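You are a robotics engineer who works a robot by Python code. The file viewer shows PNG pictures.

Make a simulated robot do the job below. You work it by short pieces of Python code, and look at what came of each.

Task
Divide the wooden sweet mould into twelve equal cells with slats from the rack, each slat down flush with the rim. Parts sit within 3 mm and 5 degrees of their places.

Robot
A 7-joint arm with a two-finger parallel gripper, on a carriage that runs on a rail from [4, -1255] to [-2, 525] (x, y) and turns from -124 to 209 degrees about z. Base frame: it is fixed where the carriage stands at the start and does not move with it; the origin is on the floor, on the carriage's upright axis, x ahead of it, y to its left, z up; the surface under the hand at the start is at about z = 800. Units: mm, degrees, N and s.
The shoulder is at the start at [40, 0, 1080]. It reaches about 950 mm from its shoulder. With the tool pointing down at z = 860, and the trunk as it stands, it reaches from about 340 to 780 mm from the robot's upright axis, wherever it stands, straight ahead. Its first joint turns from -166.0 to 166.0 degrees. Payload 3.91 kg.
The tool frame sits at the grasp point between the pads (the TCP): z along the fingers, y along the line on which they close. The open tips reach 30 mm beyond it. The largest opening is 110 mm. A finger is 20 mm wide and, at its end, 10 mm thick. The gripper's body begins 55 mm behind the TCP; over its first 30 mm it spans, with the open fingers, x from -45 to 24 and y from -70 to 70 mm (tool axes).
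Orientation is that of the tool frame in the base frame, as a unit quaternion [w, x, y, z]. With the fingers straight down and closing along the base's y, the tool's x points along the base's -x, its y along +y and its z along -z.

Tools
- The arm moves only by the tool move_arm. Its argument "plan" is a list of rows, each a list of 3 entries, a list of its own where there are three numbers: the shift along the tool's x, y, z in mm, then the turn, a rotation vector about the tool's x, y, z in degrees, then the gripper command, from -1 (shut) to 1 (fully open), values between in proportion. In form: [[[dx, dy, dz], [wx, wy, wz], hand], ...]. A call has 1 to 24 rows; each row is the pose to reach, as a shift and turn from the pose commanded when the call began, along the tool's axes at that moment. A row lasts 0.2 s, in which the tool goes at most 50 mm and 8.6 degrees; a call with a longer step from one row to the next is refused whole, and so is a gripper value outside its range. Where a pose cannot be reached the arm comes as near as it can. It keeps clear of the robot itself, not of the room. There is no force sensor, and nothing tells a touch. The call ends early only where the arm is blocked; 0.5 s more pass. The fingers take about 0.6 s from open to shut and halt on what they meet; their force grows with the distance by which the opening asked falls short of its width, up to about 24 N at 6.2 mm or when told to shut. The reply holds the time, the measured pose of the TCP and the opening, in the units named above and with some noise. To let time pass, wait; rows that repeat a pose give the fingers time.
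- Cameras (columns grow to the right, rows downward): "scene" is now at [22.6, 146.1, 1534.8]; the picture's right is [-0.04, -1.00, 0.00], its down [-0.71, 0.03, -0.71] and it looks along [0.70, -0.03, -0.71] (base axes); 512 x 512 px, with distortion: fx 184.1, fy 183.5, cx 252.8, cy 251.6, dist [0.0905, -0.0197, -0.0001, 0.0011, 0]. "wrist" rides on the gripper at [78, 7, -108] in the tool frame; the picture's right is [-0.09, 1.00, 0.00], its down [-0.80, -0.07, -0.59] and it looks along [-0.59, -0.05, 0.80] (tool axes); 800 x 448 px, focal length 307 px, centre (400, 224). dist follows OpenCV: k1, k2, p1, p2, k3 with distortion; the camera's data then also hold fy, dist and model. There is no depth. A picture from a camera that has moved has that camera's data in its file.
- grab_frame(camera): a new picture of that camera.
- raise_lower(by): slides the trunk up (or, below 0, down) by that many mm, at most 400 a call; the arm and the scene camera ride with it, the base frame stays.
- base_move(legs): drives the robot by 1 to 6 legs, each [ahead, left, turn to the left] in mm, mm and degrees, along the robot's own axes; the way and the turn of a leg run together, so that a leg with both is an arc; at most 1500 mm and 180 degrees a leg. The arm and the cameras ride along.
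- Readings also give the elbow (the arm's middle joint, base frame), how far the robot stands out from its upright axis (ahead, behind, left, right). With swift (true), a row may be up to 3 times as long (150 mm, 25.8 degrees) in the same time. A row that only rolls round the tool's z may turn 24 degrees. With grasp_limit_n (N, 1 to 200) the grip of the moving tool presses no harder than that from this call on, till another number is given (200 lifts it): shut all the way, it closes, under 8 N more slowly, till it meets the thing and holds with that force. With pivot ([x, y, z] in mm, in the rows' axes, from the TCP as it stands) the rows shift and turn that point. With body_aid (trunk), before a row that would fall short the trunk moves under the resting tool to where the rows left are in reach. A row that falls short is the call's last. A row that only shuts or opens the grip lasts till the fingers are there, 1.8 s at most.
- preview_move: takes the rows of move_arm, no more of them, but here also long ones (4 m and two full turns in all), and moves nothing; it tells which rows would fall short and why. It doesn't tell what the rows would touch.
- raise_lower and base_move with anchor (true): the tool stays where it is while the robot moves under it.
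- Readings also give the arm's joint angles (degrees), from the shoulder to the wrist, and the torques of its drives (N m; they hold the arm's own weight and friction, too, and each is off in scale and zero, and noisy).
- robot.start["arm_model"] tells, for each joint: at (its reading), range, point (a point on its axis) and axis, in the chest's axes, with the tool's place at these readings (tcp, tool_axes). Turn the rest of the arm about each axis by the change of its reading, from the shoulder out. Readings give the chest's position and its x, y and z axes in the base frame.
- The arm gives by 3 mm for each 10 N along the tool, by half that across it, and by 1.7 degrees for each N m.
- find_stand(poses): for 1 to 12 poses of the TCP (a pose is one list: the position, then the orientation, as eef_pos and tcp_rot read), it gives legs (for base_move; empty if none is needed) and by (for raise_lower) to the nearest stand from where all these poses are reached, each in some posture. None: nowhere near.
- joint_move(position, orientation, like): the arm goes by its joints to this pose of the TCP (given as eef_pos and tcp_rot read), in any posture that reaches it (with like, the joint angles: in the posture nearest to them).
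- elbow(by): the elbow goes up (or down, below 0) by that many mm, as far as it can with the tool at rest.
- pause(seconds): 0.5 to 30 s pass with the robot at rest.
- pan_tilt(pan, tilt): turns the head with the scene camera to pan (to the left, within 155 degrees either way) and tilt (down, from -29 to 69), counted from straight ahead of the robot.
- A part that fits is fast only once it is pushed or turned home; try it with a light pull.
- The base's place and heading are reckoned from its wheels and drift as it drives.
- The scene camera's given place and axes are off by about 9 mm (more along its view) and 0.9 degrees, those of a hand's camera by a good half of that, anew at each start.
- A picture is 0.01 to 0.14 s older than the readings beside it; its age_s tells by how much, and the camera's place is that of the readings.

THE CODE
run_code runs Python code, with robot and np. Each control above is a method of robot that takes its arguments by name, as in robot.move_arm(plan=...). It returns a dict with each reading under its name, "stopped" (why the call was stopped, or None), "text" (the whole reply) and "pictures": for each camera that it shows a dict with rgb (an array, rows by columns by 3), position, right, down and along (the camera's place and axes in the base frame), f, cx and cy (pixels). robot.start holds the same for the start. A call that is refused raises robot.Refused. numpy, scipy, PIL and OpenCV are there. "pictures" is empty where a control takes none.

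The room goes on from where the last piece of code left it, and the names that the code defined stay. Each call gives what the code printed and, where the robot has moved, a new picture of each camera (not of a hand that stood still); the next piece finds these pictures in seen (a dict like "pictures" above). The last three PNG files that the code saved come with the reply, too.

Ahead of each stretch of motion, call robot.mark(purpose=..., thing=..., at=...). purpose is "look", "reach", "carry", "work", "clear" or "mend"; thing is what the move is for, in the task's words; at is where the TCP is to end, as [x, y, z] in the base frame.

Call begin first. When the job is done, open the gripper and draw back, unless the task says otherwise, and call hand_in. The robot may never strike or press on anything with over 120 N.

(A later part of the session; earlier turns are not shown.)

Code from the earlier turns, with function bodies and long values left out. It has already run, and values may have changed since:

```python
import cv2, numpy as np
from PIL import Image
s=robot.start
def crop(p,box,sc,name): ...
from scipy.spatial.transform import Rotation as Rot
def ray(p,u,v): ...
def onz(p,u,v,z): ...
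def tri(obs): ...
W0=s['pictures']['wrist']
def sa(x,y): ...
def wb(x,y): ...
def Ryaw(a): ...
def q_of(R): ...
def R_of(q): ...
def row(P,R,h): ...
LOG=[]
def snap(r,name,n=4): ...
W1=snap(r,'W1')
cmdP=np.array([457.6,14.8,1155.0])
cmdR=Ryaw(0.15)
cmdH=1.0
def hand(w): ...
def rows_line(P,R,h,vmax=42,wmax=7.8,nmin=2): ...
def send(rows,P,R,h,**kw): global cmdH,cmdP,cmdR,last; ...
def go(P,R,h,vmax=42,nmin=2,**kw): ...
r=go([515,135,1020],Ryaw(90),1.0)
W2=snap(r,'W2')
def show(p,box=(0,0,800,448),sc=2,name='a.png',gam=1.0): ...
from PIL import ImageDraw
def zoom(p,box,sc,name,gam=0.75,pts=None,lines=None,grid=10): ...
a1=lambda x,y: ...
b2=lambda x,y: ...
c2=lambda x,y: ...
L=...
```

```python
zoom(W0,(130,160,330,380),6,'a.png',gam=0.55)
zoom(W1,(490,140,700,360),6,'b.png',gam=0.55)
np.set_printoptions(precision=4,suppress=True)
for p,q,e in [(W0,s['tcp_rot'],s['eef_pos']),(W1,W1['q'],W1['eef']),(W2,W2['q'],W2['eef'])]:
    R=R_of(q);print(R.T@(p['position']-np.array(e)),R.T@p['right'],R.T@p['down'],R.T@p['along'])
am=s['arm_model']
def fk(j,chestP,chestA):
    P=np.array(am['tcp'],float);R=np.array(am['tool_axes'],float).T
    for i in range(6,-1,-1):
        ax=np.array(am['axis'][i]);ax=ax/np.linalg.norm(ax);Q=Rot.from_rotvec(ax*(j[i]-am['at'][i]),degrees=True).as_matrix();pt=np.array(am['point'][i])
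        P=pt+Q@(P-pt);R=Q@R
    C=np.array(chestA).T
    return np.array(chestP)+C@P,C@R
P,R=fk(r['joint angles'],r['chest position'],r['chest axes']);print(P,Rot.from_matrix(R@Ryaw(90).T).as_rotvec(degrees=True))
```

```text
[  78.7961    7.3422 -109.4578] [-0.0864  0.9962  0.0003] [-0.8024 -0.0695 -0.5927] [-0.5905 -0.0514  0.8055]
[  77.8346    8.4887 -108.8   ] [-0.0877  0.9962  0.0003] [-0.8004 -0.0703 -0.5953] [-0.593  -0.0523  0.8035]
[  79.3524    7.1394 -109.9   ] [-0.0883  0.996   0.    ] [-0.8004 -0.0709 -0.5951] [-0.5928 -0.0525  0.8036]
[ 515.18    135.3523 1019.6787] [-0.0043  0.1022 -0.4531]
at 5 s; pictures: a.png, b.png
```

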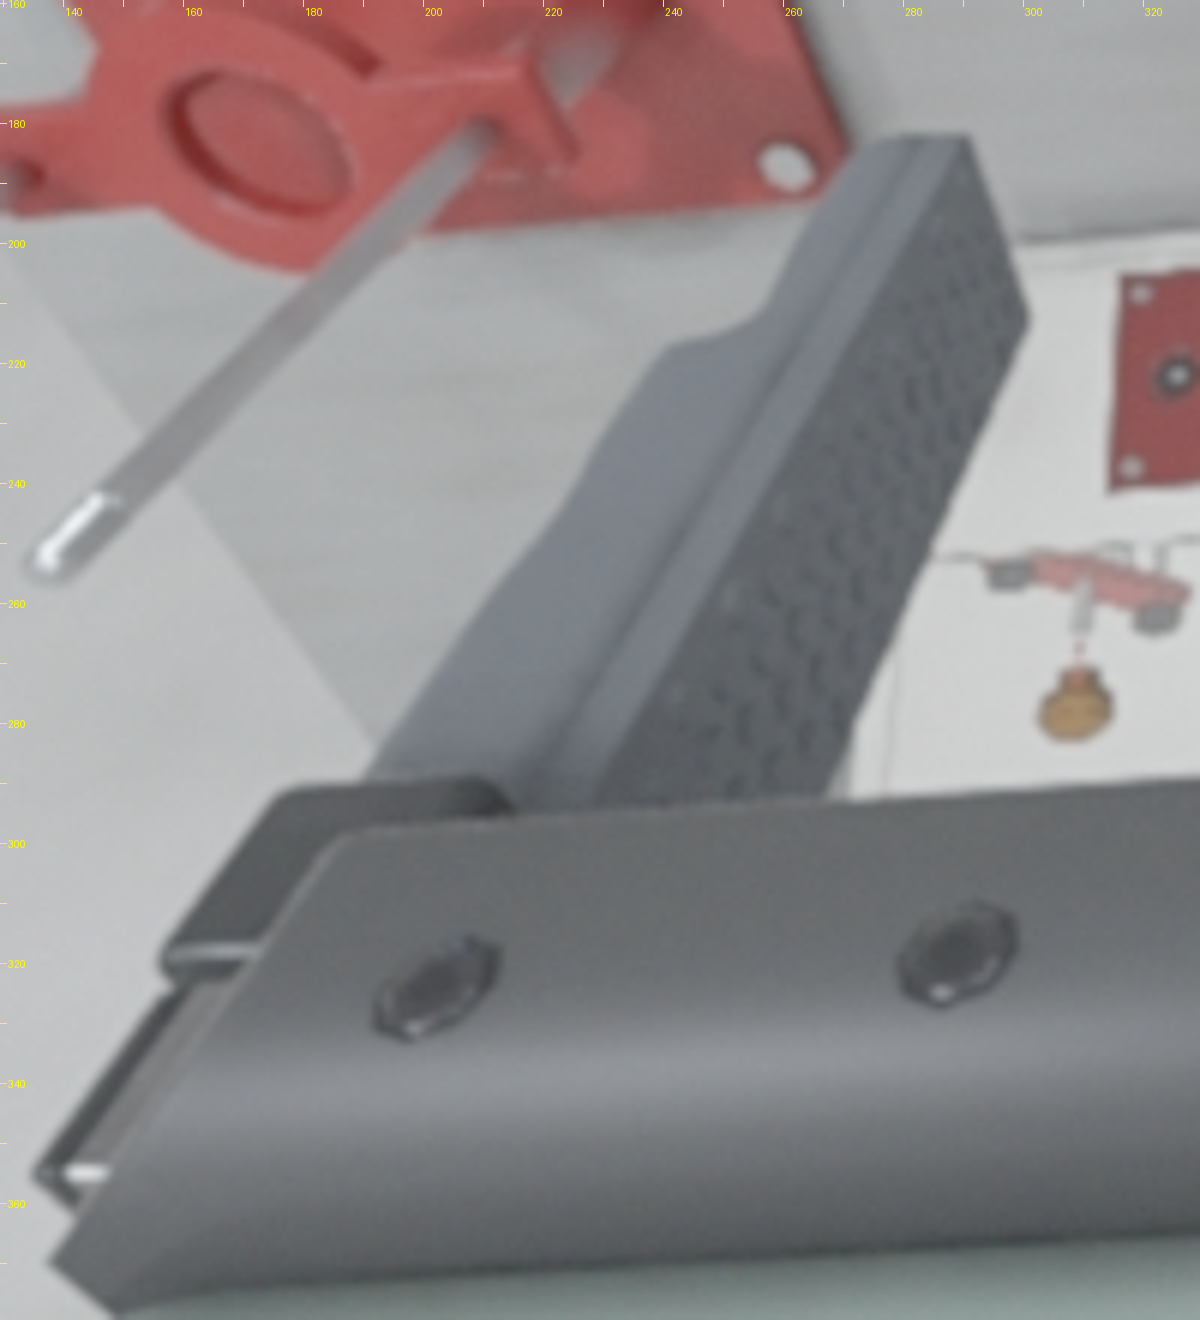

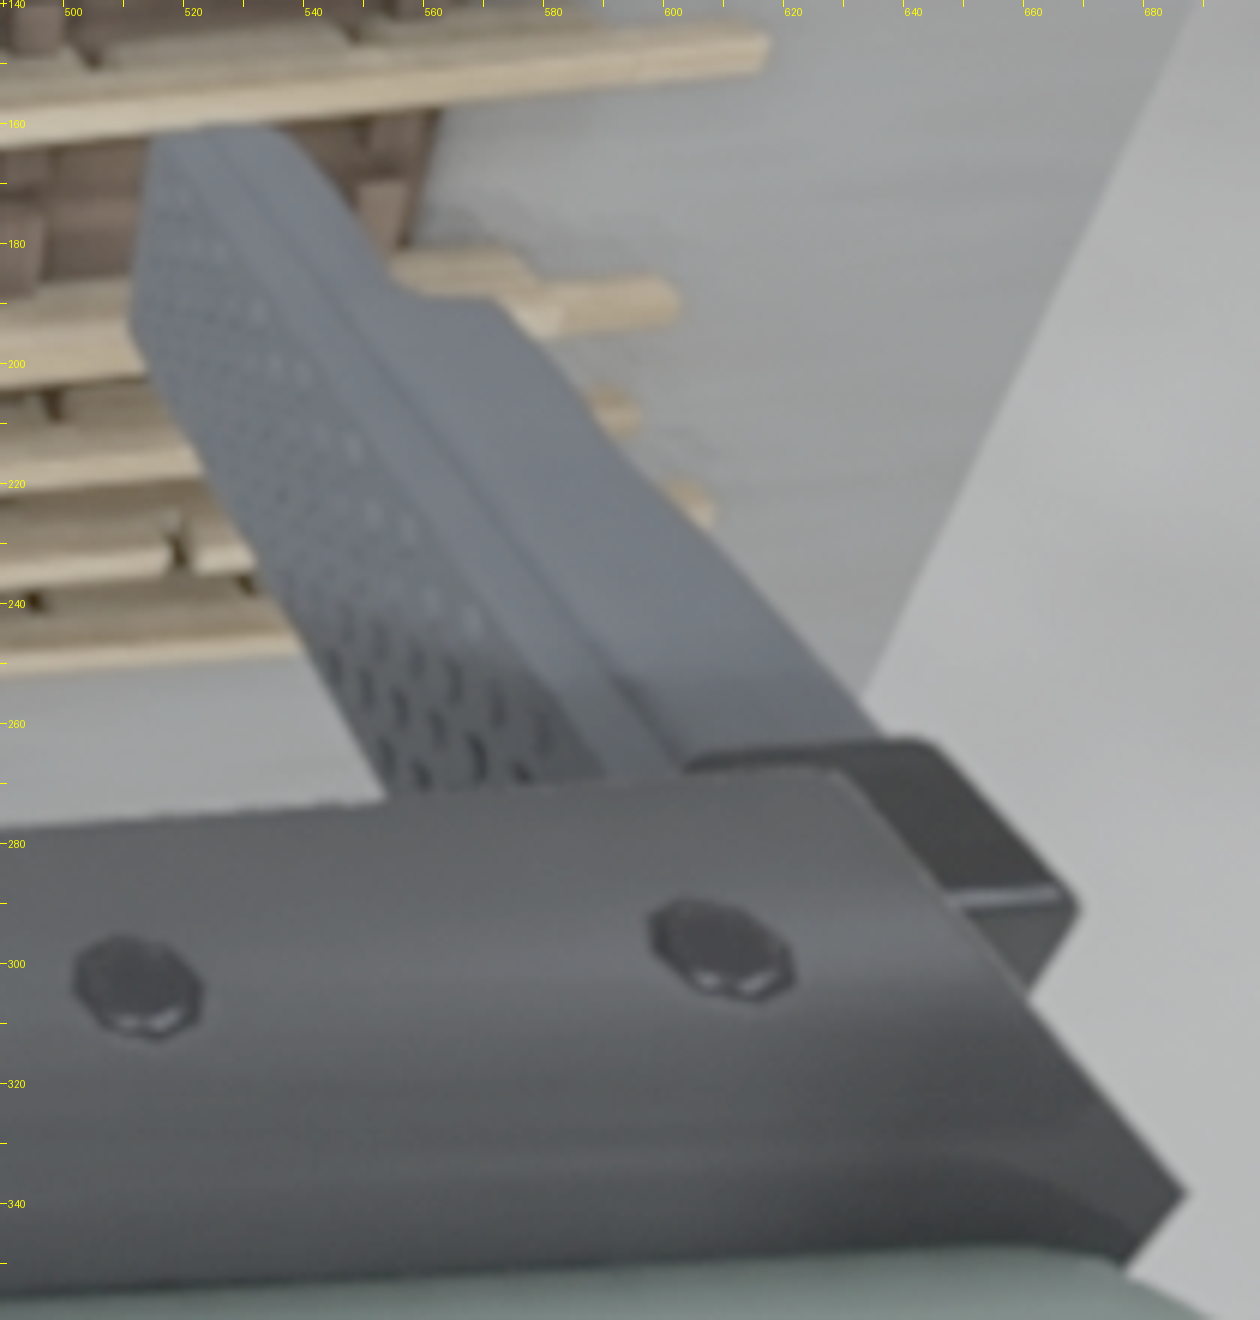

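```python
from scipy.optimize import least_squares
def orth(M):
    U,_,V=np.linalg.svd(M);return U@V
def camR(p): return orth(np.array([p['right'],p['down'],p['along']]).T)
Rn=orth(np.array([[-0.0883,0.9961,0],[-0.8007,-0.0710,-0.5948],[-0.5925,-0.0525,0.8038]]).T); tn=np.array([78.4,7.2,-108.4])
F=307.4
def projT(X,he=np.zeros(6)):
    R=Rot.from_rotvec(he[3:6],degrees=True).as_matrix()@Rn;c=(np.atleast_2d(X)-tn-he[:3])@R
    return np.c_[399.5+F*c[:,0]/c[:,2],223.5+F*c[:,1]/c[:,2]]
za=lambda x,y:np.array([130+x/6-.5,160+y/6-.5]);zb=lambda x,y:np.array([490+x/6-.5,140+y/6-.5])
tips=np.array([[10,-55,30],[-10,-55,30],[10,55,30],[-10,55,30]],float)
tipobs=np.array([za(968,135),za(1031,320),zb(153,130),zb(129,325)])
print(projT(tips),tipobs)
edgeobs=[(za(597,800),10,-55),(za(823,797),-10,-55),(zb(607,775),10,55),(zb(388,797),-10,55)]
pairs=[(za(436,988),zb(722,950)),(za(958,954),zb(138,987)),(za(48,1263),zb(1189,1193)),(za(158,962),zb(1083,908))]
def resF(he,z):
    r=list((projT(tips,he)-tipobs).ravel())
    for i,(o,x,y) in enumerate(edgeobs):
        a,b=projT([[x,y,30],[x,y,-40]],he);d=(b-a)/np.linalg.norm(b-a);r.append(d[0]*(o-a)[1]-d[1]*(o-a)[0])
    for i,(a,b) in enumerate(pairs):
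        X=z[3*i:3*i+3];r+=list(projT(X*[1,-1,1],he)[0]-a)+list(projT(X,he)[0]-b)
    return np.array(r)/0.4
z0=np.array([24,50,-60,24,25,-60,24,60,-80,15,70,-70.])
f=least_squares(lambda x:np.r_[resF(x[:6],x[6:]),x[:3]/3.5,x[3:6]/0.4],np.r_[np.zeros(6),z0])
np.set_printoptions(precision=2,suppress=True)
print(f.x,f.fun,np.sqrt(np.diag(np.linalg.inv(f.jac.T@f.jac)))[:6])
he0=f.x[:6];zF=f.x[6:]
def rayT(u,v,he):
    R=Rot.from_rotvec(he[3:6],degrees=True).as_matrix()@Rn;return tn+he[:3],R@np.array([(u-399.5)/F,(v-223.5)/F,1])
for o in [zb(280,128),zb(395,285),zb(490,300),zb(610,440),zb(700,525),zb(885,738),za(865,150),za(765,310),za(670,348),za(550,520),za(365,778)]:
    c,d=rayT(*o,he0);print(c+d*(10-c[0])/d[0])
```

```text
[[288.6327 177.6206]
 [299.7574 210.374 ]
 [509.9861 159.7639]
 [505.2294 195.0049]] [[290.8333 182.    ]
 [301.3333 212.8333]
 [515.     161.1667]
 [511.     193.6667]]
[  1.48  -2.19   3.75  -0.25  -0.8    0.3   25.39  43.7  -63.76  25.88
  23.75 -64.11  24.19  53.04 -72.89  17.86  63.6  -56.59] [-0.37 -4.77  2.06  0.1   2.26 -1.72 -0.81  5.67 -3.15  3.71  0.58 -3.37
 -0.05 -0.8   0.05  0.75 -0.03 -0.52  0.03  0.5  -0.08 -1.37  0.07  1.24
  0.32  5.04 -0.3  -4.62  0.42 -0.62  1.07 -0.61 -1.99  0.75] [0.25 0.39 0.4  0.09 0.15 0.13]
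[10.   63.74 27.87]
[10.   62.98  3.92]
[10.   68.06  1.13]
[ 10.    67.97 -15.02]
[ 10.    68.8  -23.38]
[ 10.    68.69 -40.29]
[ 10.   -62.66  26.95]
[ 10.   -62.54   4.18]
[ 10.   -67.95   0.29]
[ 10.   -68.09 -17.88]
[ 10.   -68.55 -38.58]
at 5 s; pictures: none, as the robot has not moved
```

```python
r=go([544,243,925],Ryaw(90.4),hand(24))
W3=snap(r,'W3')
def toolpose(p):
    R=camR(p)@Rn.T; return np.array(p['position'])-R@tn,R
def ptp(p):
    P,R=toolpose(p);e=Rot.from_matrix(R@Ryaw(0).T).as_euler('zyx',degrees=True);print(p['name'],'tool',P,'yaw,ry,rx',e)
for p in LOG:ptp(p)
show(W3,gam=0.75)
```

```text
t 7.3 stopped None cmd [544. 243. 925.] meas-cmd [-2.3 -3.  -2. ] rot [-0.08  0.08 -0.4 ] w 23.9 chest [-0.1, 199.9, 1080.3] j [-3.7, 33.5, 1.3, 105.8, -1.1, 41.0, -84.4]
W1 tool [ 457.34   14.5  1155.15] yaw,ry,rx [-0.19 -0.03 -0.02]
W2 tool [ 515.56  134.99 1019.73] yaw,ry,rx [89.6  -0.    0.02]
W3 tool [541.09 240.53 924.53] yaw,ry,rx [89.96  0.24 -0.03]
at 7 s; pictures: scene, wrist, a.png
```

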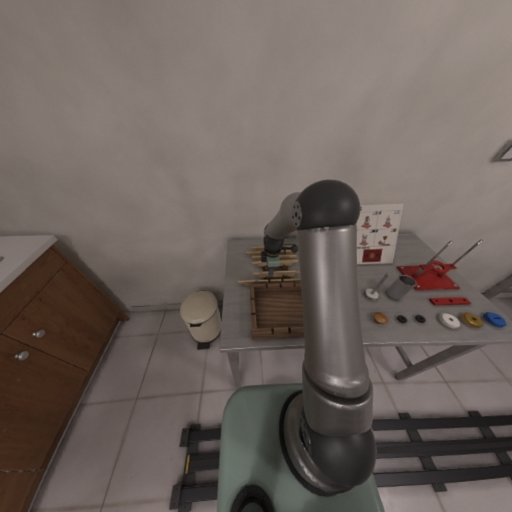

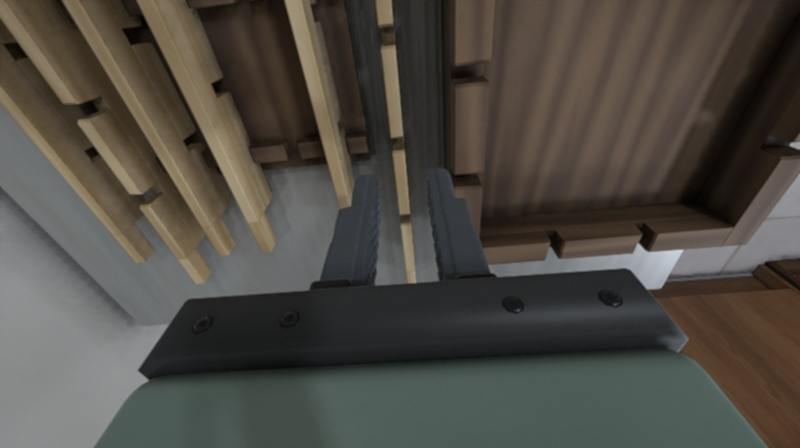

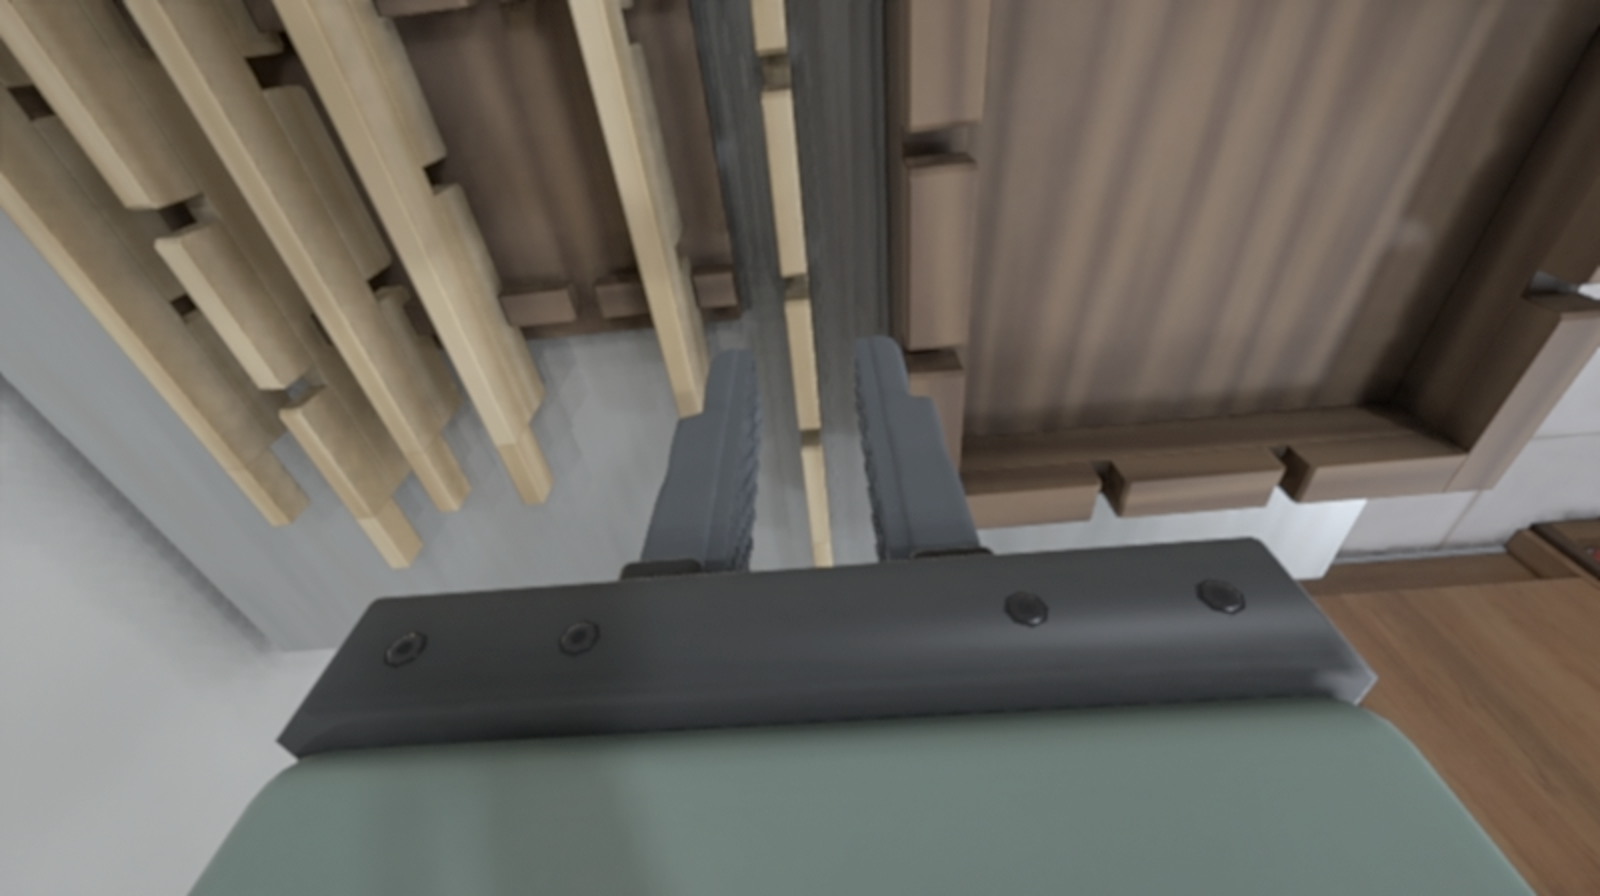

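```python
print(r['text'])
P,R=fk(r['joint angles'],r['chest position'],r['chest axes']);print(P,Rot.from_matrix(R@Ryaw(0).T).as_euler('zyx',degrees=True))
p=robot.grab_frame(camera='wrist')['pictures']['wrist'];p['name']='now';ptp(p)
p=dict(r['pictures']['wrist']);p['name']='reply';ptp(p)
zoom(W3,(300,0,560,300),5,'a.png')
zoom(W3,(520,100,800,300),5,'b.png')
```

```text
t: 7.3
eef_pos: [541.7, 240.0, 923.0]
tcp_rot: [-0.001, -0.707, 0.707, 0.0]
width: 23.9
joint angles: [-3.7, 33.5, 1.3, 105.8, -1.1, 41.0, -84.4]
joint torques: [0.66, -30.04, 3.11, -5.49, -0.16, 0.2, 0.1]
elbow: [278.5, 216.9, 1374.1]
joints allow a turn about the tool's z of: [310.0, -140.0]
trunk travel left (down, up): [-525.0, 65.0]
robot x, y, heading: [1.1, 199.8, 0.1]
stands out: [599.0, 209.0, 535.0, 1666.0]
chest position: [-0.1, 199.9, 1080.3]
chest axes: [[1.0, -0.0031, 0.0], [0.0031, 1.0, 0.0001], [0.0, -0.0001, 1.0]]
head pan, tilt: [-2.5, 45.1]
[541.97 239.66 923.11] [89.85  0.29 -0.02]
now tool [541.09 240.53 924.53] yaw,ry,rx [89.96  0.24 -0.03]
Traceback (most recent call last):
  File "code12", line 5, in <module>
    p=dict(r['pictures']['wrist']);p['name']='reply';ptp(p)
           ~~~~~~~~~~~~~^^^^^^^^^
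KeyError: 'wrist'
at 7 s; pictures: none, as the robot has not moved
```

```python
from scipy.ndimage import map_coordinates, gaussian_filter
# ---------- model ----------
PAR=dict(mx=407.,my=200.,mz=853.,myaw=0.5,ix=168.,iy=244.,wall=18.,nw=9.,px=58.,py=64.,th=8.,Ll=308.,Ls=247.,snw=9.,
 s1x=545.,s1y=245.5,s1z=825.,s1a=0.,s2x=590.,s2y=202.5,s2z=833.,s2a=0.5,s3x=664.,s3y=203.,s3z=833.,s3a=0.5,s4x=701.,s4y=203.,s4z=833.,s4a=0.5,s5x=738.,s5y=203.,s5z=833.,s5a=0.5,s6x=775.,s6y=203.,s6z=833.,s6a=0.5,
 h0=0.,h1=0.,h2=0.,h3=0.,h4=0.,h5=0.)
def T2(x,y,z,a,pts):
    c,s_=np.cos(np.radians(a)),np.sin(np.radians(a));pts=np.array(pts,float)
    return np.stack([x+c*pts[...,0]-s_*pts[...,1],y+s_*pts[...,0]+c*pts[...,1],z+pts[...,2]],-1)
def mould_segs(Q):
    a,b,w,n=Q['ix']/2,Q['iy']/2,Q['wall'],Q['nw']/2;S={}
    ys=[-Q['py'],0,Q['py']];xs=[-Q['px']/2,Q['px']/2]
    for sx,nm in((1,'F'),(-1,'N')):
        for k,(off,e) in {'o':(a+w,b+w),'i':(a,b)}.items():
            br=[-e]+[y+d for y in ys for d in(-n,n)]+[e]
            for j in range(4):S[f'm{nm}{k}{j}']=[(sx*off,br[2*j],0),(sx*off,br[2*j+1],0)]
        for j,y in enumerate(ys):
            for d,k in((-n,'-'),(n,'+')):S[f'm{nm}n{j}{k}']=[(sx*a,y+d,0),(sx*(a+w),y+d,0)]
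    for sy,nm in((1,'L'),(-1,'R')):
        for k,(off,e) in {'o':(b+w,a+w),'i':(b,a)}.items():
            br=[-e]+[x+d for x in xs for d in(-n,n)]+[e]
            for j in range(3):S[f'm{nm}{k}{j}']=[(br[2*j],sy*off,0),(br[2*j+1],sy*off,0)]
        for j,x in enumerate(xs):
            for d,k in((-n,'-'),(n,'+')):S[f'm{nm}n{j}{k}']=[(x+d,sy*b,0),(x+d,sy*(b+w),0)]
    A=T2(Q['mx'],Q['my'],Q['mz'],Q['myaw'],list(S.values()))
    return dict(zip(S.keys(),A))
def slat_local(Q,long_):
    t=Q['th']/2;S={};h=(Q['Ll'] if long_ else Q['Ls'])/2;n=Q['snw']/2
    ys=[-Q['py'],0,Q['py']] if long_ else []
    br=[-h]+[y+d for y in ys for d in(-n,n)]+[h]
    for j in range(len(ys)+1):
        S[f'F{j}']=[(t,br[2*j],0),(t,br[2*j+1],0)];S[f'N{j}']=[(-t,br[2*j],0),(-t,br[2*j+1],0)]
    for j,y in enumerate(br):S[f'e{j}']=[(-t,y,0),(t,y,0)]
    return S
def slat_segs(Q,i):
    S=slat_local(Q,i in(1,5));A=T2(Q[f's{i}x'],Q[f's{i}y'],Q[f's{i}z'],Q[f's{i}a'],list(S.values()))
    return {f's{i}'+k:a for k,a in zip(S.keys(),A)}
def all_segs(Q):
    S=mould_segs(Q)
    for i in range(1,7):S.update(slat_segs(Q,i))
    return S
def HE(Q): return np.array([Q[f'h{i}'] for i in range(6)])
def vpose(Q,p):
    if 'tp' not in p: p['tp']=toolpose(p)
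    P,R=p['tp'];d=np.array([Q.get(p['name']+f'_{i}',0.) for i in range(6)])
    return P+d[:3],Rot.from_rotvec(d[3:],degrees=True).as_matrix()@R
def projW(Q,p,X):
    P,R=vpose(Q,p);return projT((np.atleast_2d(X)-P)@R,HE(Q))
def backW(Q,p,u,v,z):
    P,R=vpose(Q,p);c,d=rayT(u,v,HE(Q));c=P+R@c;d=R@d;return c+d*(z-c[2])/d[2]
def overlay(Q,p,box,sc,name,S=None,pts=None,gam=0.7):
    S=S or all_segs(Q);zoom(p,box,sc,name,gam=gam,lines=[tuple(map(tuple,projW(Q,p,a))) for a in S.values()],pts=pts)
W0=dict(s['pictures']['wrist']);W0['name']='W0';W0['width']=110.3
zoom(W3,(300,0,560,300),5,'a.png')
zoom(W3,(520,100,800,300),5,'b.png')
zoom(W3,(0,0,300,300),5,'c.png')
```

```text
at 7 s; pictures: a.png, b.png, c.png
```

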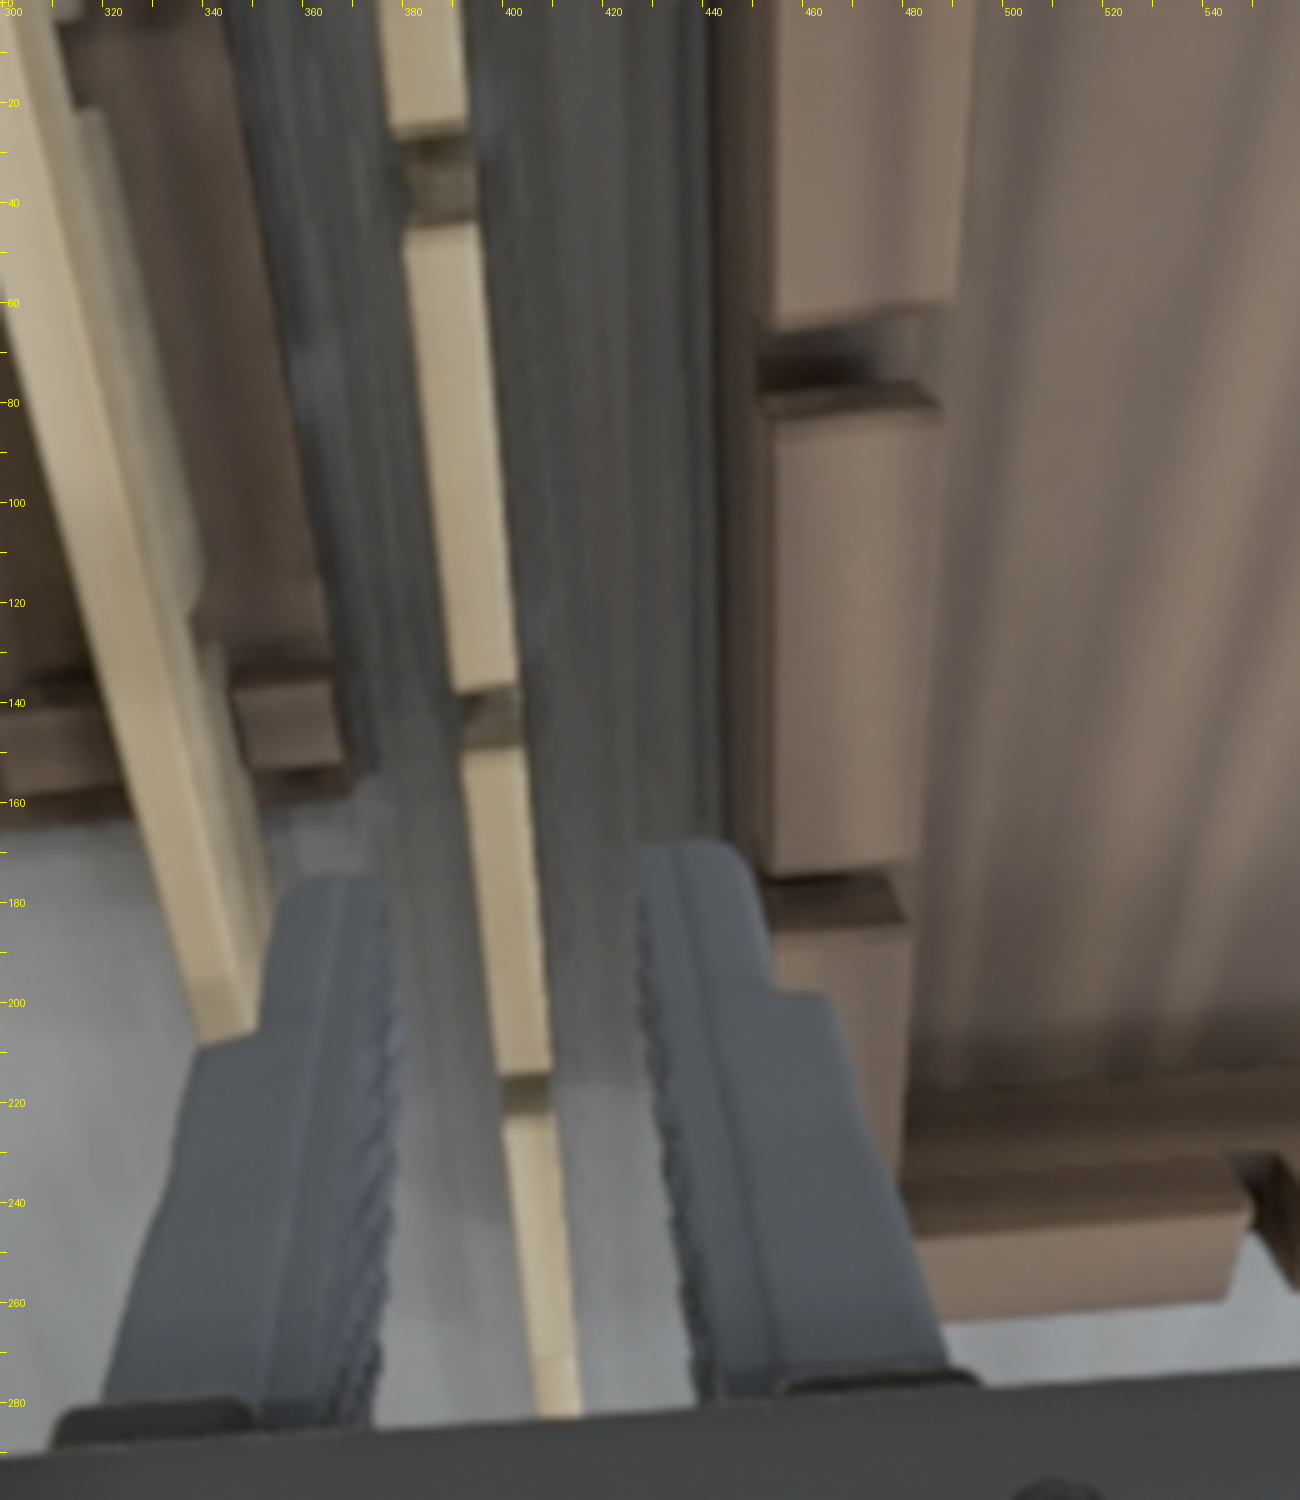

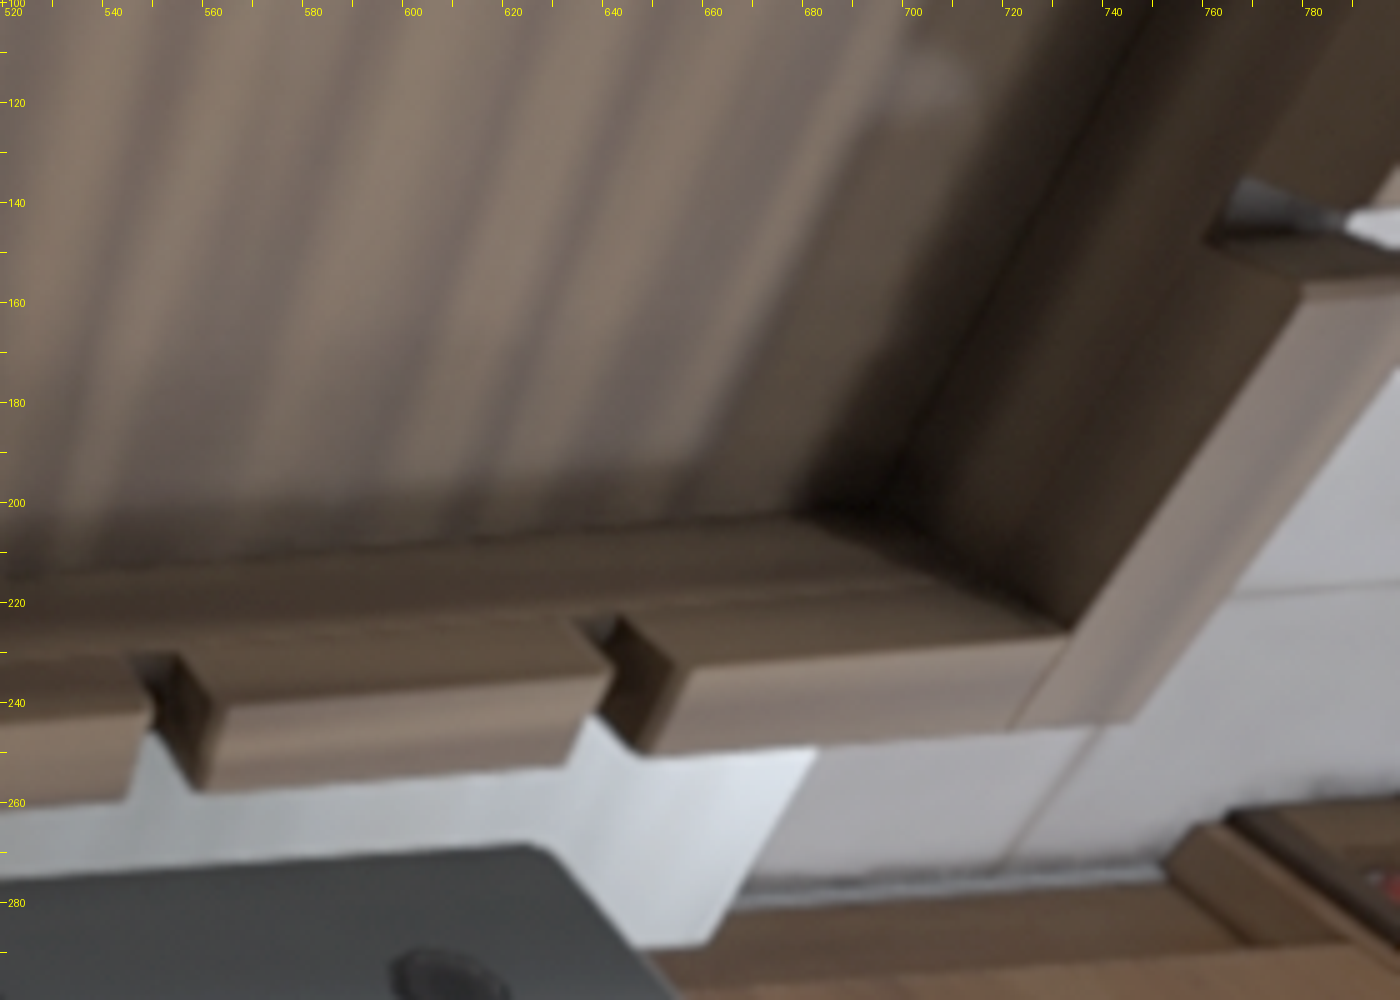

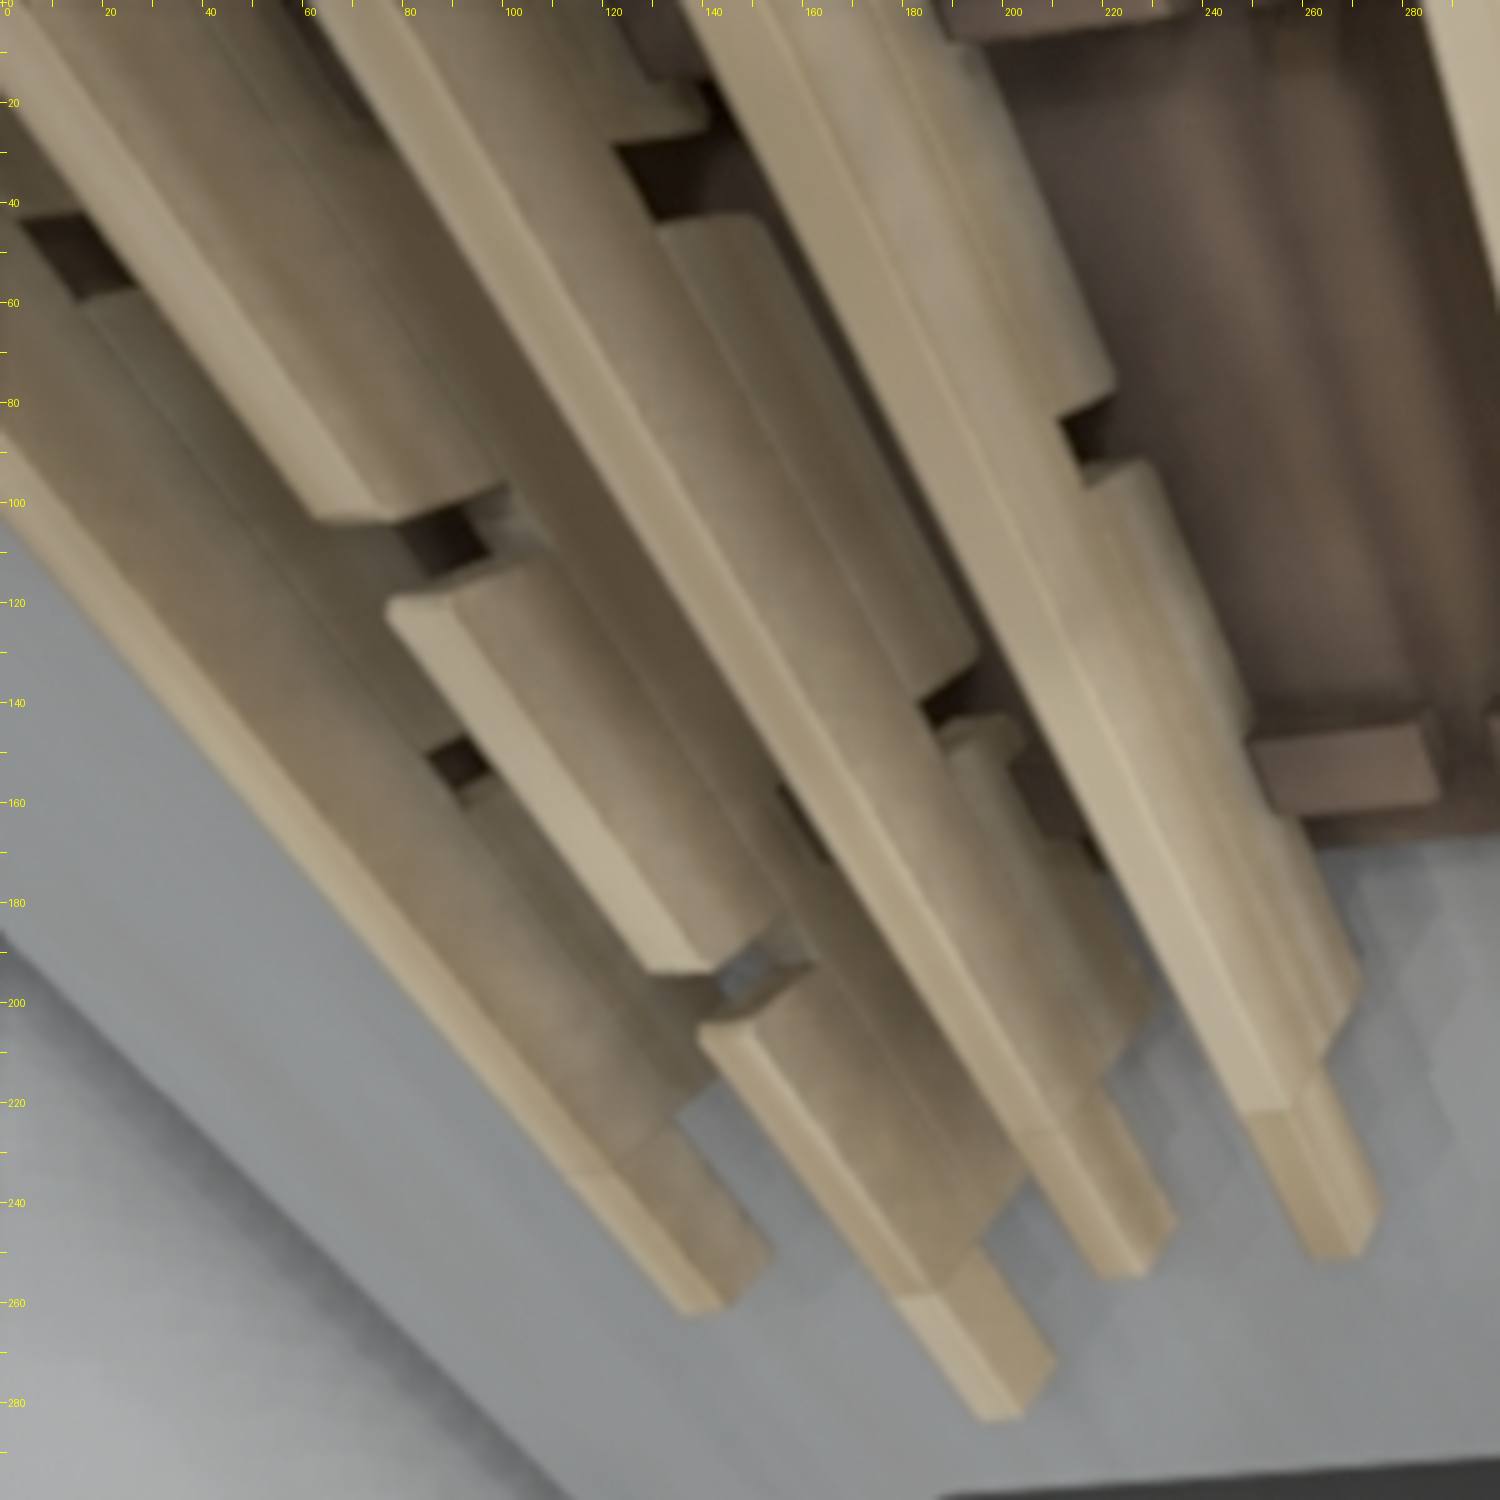

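```python
a3=lambda x,y:(300+x/5-.5,y/5-.5);b3=lambda x,y:(520+x/5-.5,100+y/5-.5);c3=lambda x,y:(x/5-.5,y/5-.5)
h2=lambda x,y:(x/2-.5,y/2-.5)
PTS=[]
def addp(p,lst):
    for k,i,uv in lst:PTS.append((p,k,i,np.array(uv)))
addp(W0,[('mFo0',0,wb(182,403)),('mRi2',1,wb(262,340)),('mFo0',1,wb(418,378)),('mFo1',0,wb(447,375)),('mFo1',1,wb(630,355)),('mFo2',0,wb(662,352)),('mFo2',1,wb(840,333)),('mFo3',0,wb(872,330)),('s2F0',0,wb(150,620)),('s2F0',1,wb(848,552))])
addp(W1,[('mFo3',1,a1(1199,322)),('mFi3',1,a1(1151,252)),('mFi0',0,a1(166,360)),('mFo0',0,a1(96,438)),('mFo0',1,a1(373,413)),('mFo1',0,a1(408,410)),('mFo1',1,a1(618,388)),('mFo2',0,a1(652,383)),('mFo2',1,a1(872,357)),('mFo3',0,a1(905,354)),
 ('mRi1',1,a1(162,85)),('mRi2',0,a1(163,125)),
 ('s1F0',0,a1(200,530)),('s1F0',1,a1(494,503)),('s1F1',0,a1(527,501)),('s1F1',1,a1(718,482)),('s1F2',0,a1(750,479)),('s1F2',1,a1(946,460)),('s1F3',0,a1(978,459)),('s1F3',1,a1(1290,428)),
 ('s2F0',0,a1(157,688)),('s2F0',1,a1(988,608)),('s3F0',0,a1(158,888)),('s4F0',0,a1(159,976)),('s5F0',0,a1(73,1060)),('s6F0',0,a1(159,1131)),('s5F0',1,a1(310,1043)),('s5F1',0,a1(337,1041))])
addp(W2,[('mFo3',1,b2(708,1368)),('mFi3',1,b2(779,1305)),('mFi0',0,b2(716,135)),('mFo0',1,b2(631,517)),('mFo1',0,b2(634,571)),('mFo1',1,b2(660,850)),('mFo2',0,b2(664,888)),('mFo2',1,b2(686,1107)),('mFo3',0,b2(689,1136)),
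 ('mLo2',0,b2(992,1345)),('mLo1',1,b2(1040,1340)),('mRi2',0,b2(1077,88)),('mNo0',1,h2(1353,143)),('mNo1',0,h2(1337,171)),('mNo1',1,h2(1291,288)),('mNo2',0,h2(1283,312)),('mNo2',1,h2(1249,403)),
 ('s1F0',0,b2(385,260)),('s1N0',0,b2(433,254)),('s1F0',1,b2(458,730)),('s1F1',0,b2(466,771)),('s1F1',1,b2(500,992)),('s1F2',0,b2(507,1023)),('s1F2',1,b2(535,1203)),('s1F3',0,b2(540,1231)),
 ('s2F0',0,b2(88,208)),('s2F0',1,b2(378,1298)),('s3F0',0,c2(704,266)),('s4F0',0,c2(494,293)),('s5F0',0,c2(163,104)),('s6F0',0,c2(84,346)),('s5F0',1,c2(468,633)),('s5F1',0,c2(497,682)),('s5F1',1,c2(636,922)),('s5F2',0,c2(659,961))])
addp(W3,[('mFo1',1,a3(775,330)),('mFo2',0,a3(772,428)),('mFi2',0,a3(943,410)),('mFo2',1,a3(770,873)),('mFi3',0,a3(908,924)),('mLo2',0,b3(126,801)),('mLo1',1,b3(205,793)),('mLo1',0,b3(565,767)),('mLo0',1,b3(664,757)),('mLo0',0,b3(1133,722)),('mLi0',0,b3(1074,632)),('mLi0',1,b3(694,667)),('mLi1',1,b3(228,706)),('mNi3',0,b3(1301,302)),
 ('s1F0',1,a3(392,130)),('s1N0',1,a3(466,121)),('s1F1',0,a3(402,236)),('s1N1',0,a3(477,228)),('s1F1',1,a3(455,692)),('s1N1',1,a3(517,683)),('s1F2',0,a3(463,754)),('s1N2',0,a3(523,748)),('s1F2',1,a3(498,1075)),('s1N2',1,a3(551,1070)),('s1F3',0,a3(503,1120)),('s1N3',0,a3(554,1114)),
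 ('s2F0',1,a3(199,1046)),('s3F0',1,c3(1313,1260)),('s3N0',1,c3(1360,1256)),('s4F0',1,c3(1101,1279)),('s4N0',1,c3(1146,1276)),('s5F3',1,c3(980,1422)),('s5N3',1,c3(1023,1418)),('s6F0',1,c3(684,1314)),('s6N0',1,c3(726,1310)),
 ('s5F1',1,c3(313,516)),('s5F2',0,c3(387,612)),('s5F2',1,c3(648,971)),('s5F3',0,c3(698,1036))])
VIEWS=[W0,W1,W2,W3]
Q=dict(PAR);Q['pn']=0
pairs2=[pairs[0],pairs[1],pairs[3],(tipobs[0],tipobs[2]),(tipobs[1],tipobs[3])]
for i,X in enumerate([[25,44,-63],[25,24,-63],[18,63,-57],[10,55,30],[-10,55,30]]):
    for k in range(3):Q[f'g{i}_{k}']=float(X[k])
def grip_res(Q):
    he=HE(Q);r=[]
    for i,(a,b) in enumerate(pairs2):
        X=np.array([Q[f'g{i}_{k}'] for k in range(3)]);o=projT([X*[1,-1,1],X],he);r+=list((o[0]-a)/0.5)+list((o[1]-b)/0.5)
    r+=[(Q['g3_1']-55.1)/0.7,(Q['g4_1']-55.1)/0.7,(Q['g3_2']-29.5)/1.5,(Q['g4_2']-Q['g3_2'])/0.7,(Q['g3_0']+Q['g4_0'])/1.0,(Q['g0_1']-44)/3,(Q['g1_1']-24)/3,(Q['g2_1']-63)/3]
    return r
EDG=[]
def solve(Q,free=None,usepts=1.0,verbose=True):
    for p in VIEWS:
        for i in range(6):Q.setdefault(p['name']+f'_{i}',0.)
    keys=[k for k in Q if k!='pn'] if free is None else free
    Q0=dict(Q)
    def res(x):
        q=dict(Q);q.update(zip(keys,x));S=all_segs(q);r=[]
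        for p in VIEWS:
            L=[t for t in PTS if t[0] is p]
            if L: r.append(((projW(q,p,[S[k][i] for _,k,i,_ in L])-[t[3] for t in L])*usepts).ravel())
            L=[t for t in EDG if t[0] is p]
            if L:
                A=projW(q,p,[S[t[1]][0] for t in L]);B=projW(q,p,[S[t[1]][1] for t in L]);d=B-A;d/=np.linalg.norm(d,axis=1)[:,None];o=np.array([t[2] for t in L])-A
                r.append((d[:,0]*o[:,1]-d[:,1]*o[:,0])*np.array([t[3] for t in L]))
            sg=[3,3,1,.1,.1,.3] if p is W0 else [.6,.6,.6,.08,.08,.08]
            r.append(np.array([q[p['name']+f'_{i}'] for i in range(6)])/sg)
        r.append(HE(q)/[3.5,3.5,3.5,.4,.4,.4]);r.append(grip_res(q));r.append((x-np.array([Q0[k] for k in keys]))/100)
        return np.concatenate(r)
    f=least_squares(res,np.array([Q[k] for k in keys]),loss='soft_l1',f_scale=1.5,x_scale='jac',max_nfev=25)
    Q.update(zip(keys,map(float,f.x)));sd=np.sqrt(np.diag(np.linalg.inv(f.jac.T@f.jac)))
    if verbose:print('rms',np.sqrt(np.mean(f.fun**2)),'; '.join(f'{k} {v:.2f}±{e:.2f}' for k,v,e in zip(keys,f.x,sd) if not k.startswith('W')))
    return f
f=solve(Q)
for p in VIEWS:print(p['name'],np.array([Q[p['name']+f'_{i}'] for i in range(6)]))
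overlay(Q,W3,(0,0,800,300),2,'a.png');overlay(Q,W2,(60,0,720,300),3,'b.png');overlay(Q,W1,(420,0,720,270),4,'c.png')
```

```text
rms 2.0191720831304356 mx 402.86±0.89; my 197.72±0.93; mz 855.78±2.63; myaw 0.52±0.18; ix 180.78±1.33; iy 241.07±1.37; wall 18.34±0.32; nw 10.26±0.34; px 65.41±0.85; py 62.87±0.39; th 8.48±0.32; Ll 303.45±1.90; Ls 244.95±2.78; snw 9.99±0.31; s1x 545.69±0.81; s1y 243.41±1.19; s1z 829.68±2.81; s1a -0.11±0.22; s2x 592.19±1.60; s2y 201.83±1.92; s2z 834.34±4.13; s2a 0.11±0.35; s3x 665.41±2.57; s3y 202.48±2.07; s3z 834.69±4.58; s3a 0.64±0.32; s4x 702.31±3.16; s4y 202.72±2.12; s4z 835.26±4.59; s4a 0.59±0.35; s5x 737.18±1.90; s5y 201.56±1.38; s5z 838.03±2.95; s5a 0.70±0.30; s6x 776.77±4.38; s6y 203.20±2.22; s6z 835.43±4.61; s6a 0.48±0.43; h0 -0.29±0.83; h1 -1.78±0.41; h2 0.75±1.82; h3 -0.08±0.09; h4 -0.09±0.15; h5 0.33±0.16; g0_0 22.58±1.95; g0_1 44.96±1.61; g0_2 -64.92±2.29; g1_0 22.22±2.33; g1_1 24.82±1.07; g1_2 -64.63±2.50; g2_0 16.35±1.82; g2_1 63.92±1.84; g2_2 -58.67±2.25; g3_0 9.05±0.56; g3_1 55.09±0.46; g3_2 28.27±1.63; g4_0 -9.27±0.60; g4_1 55.18±0.45; g4_2 28.17±1.74
W0 [ 1.33 -0.83  0.14  0.01  0.01 -0.24]
W1 [-0.24  0.34  0.44  0.06 -0.02  0.06]
W2 [ 0.25  0.53 -0.14  0.04 -0.   -0.01]
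W3 [ 1.41  0.8  -2.71  0.   -0.02  0.04]
at 7 s; pictures: a.png, b.png, c.png
```

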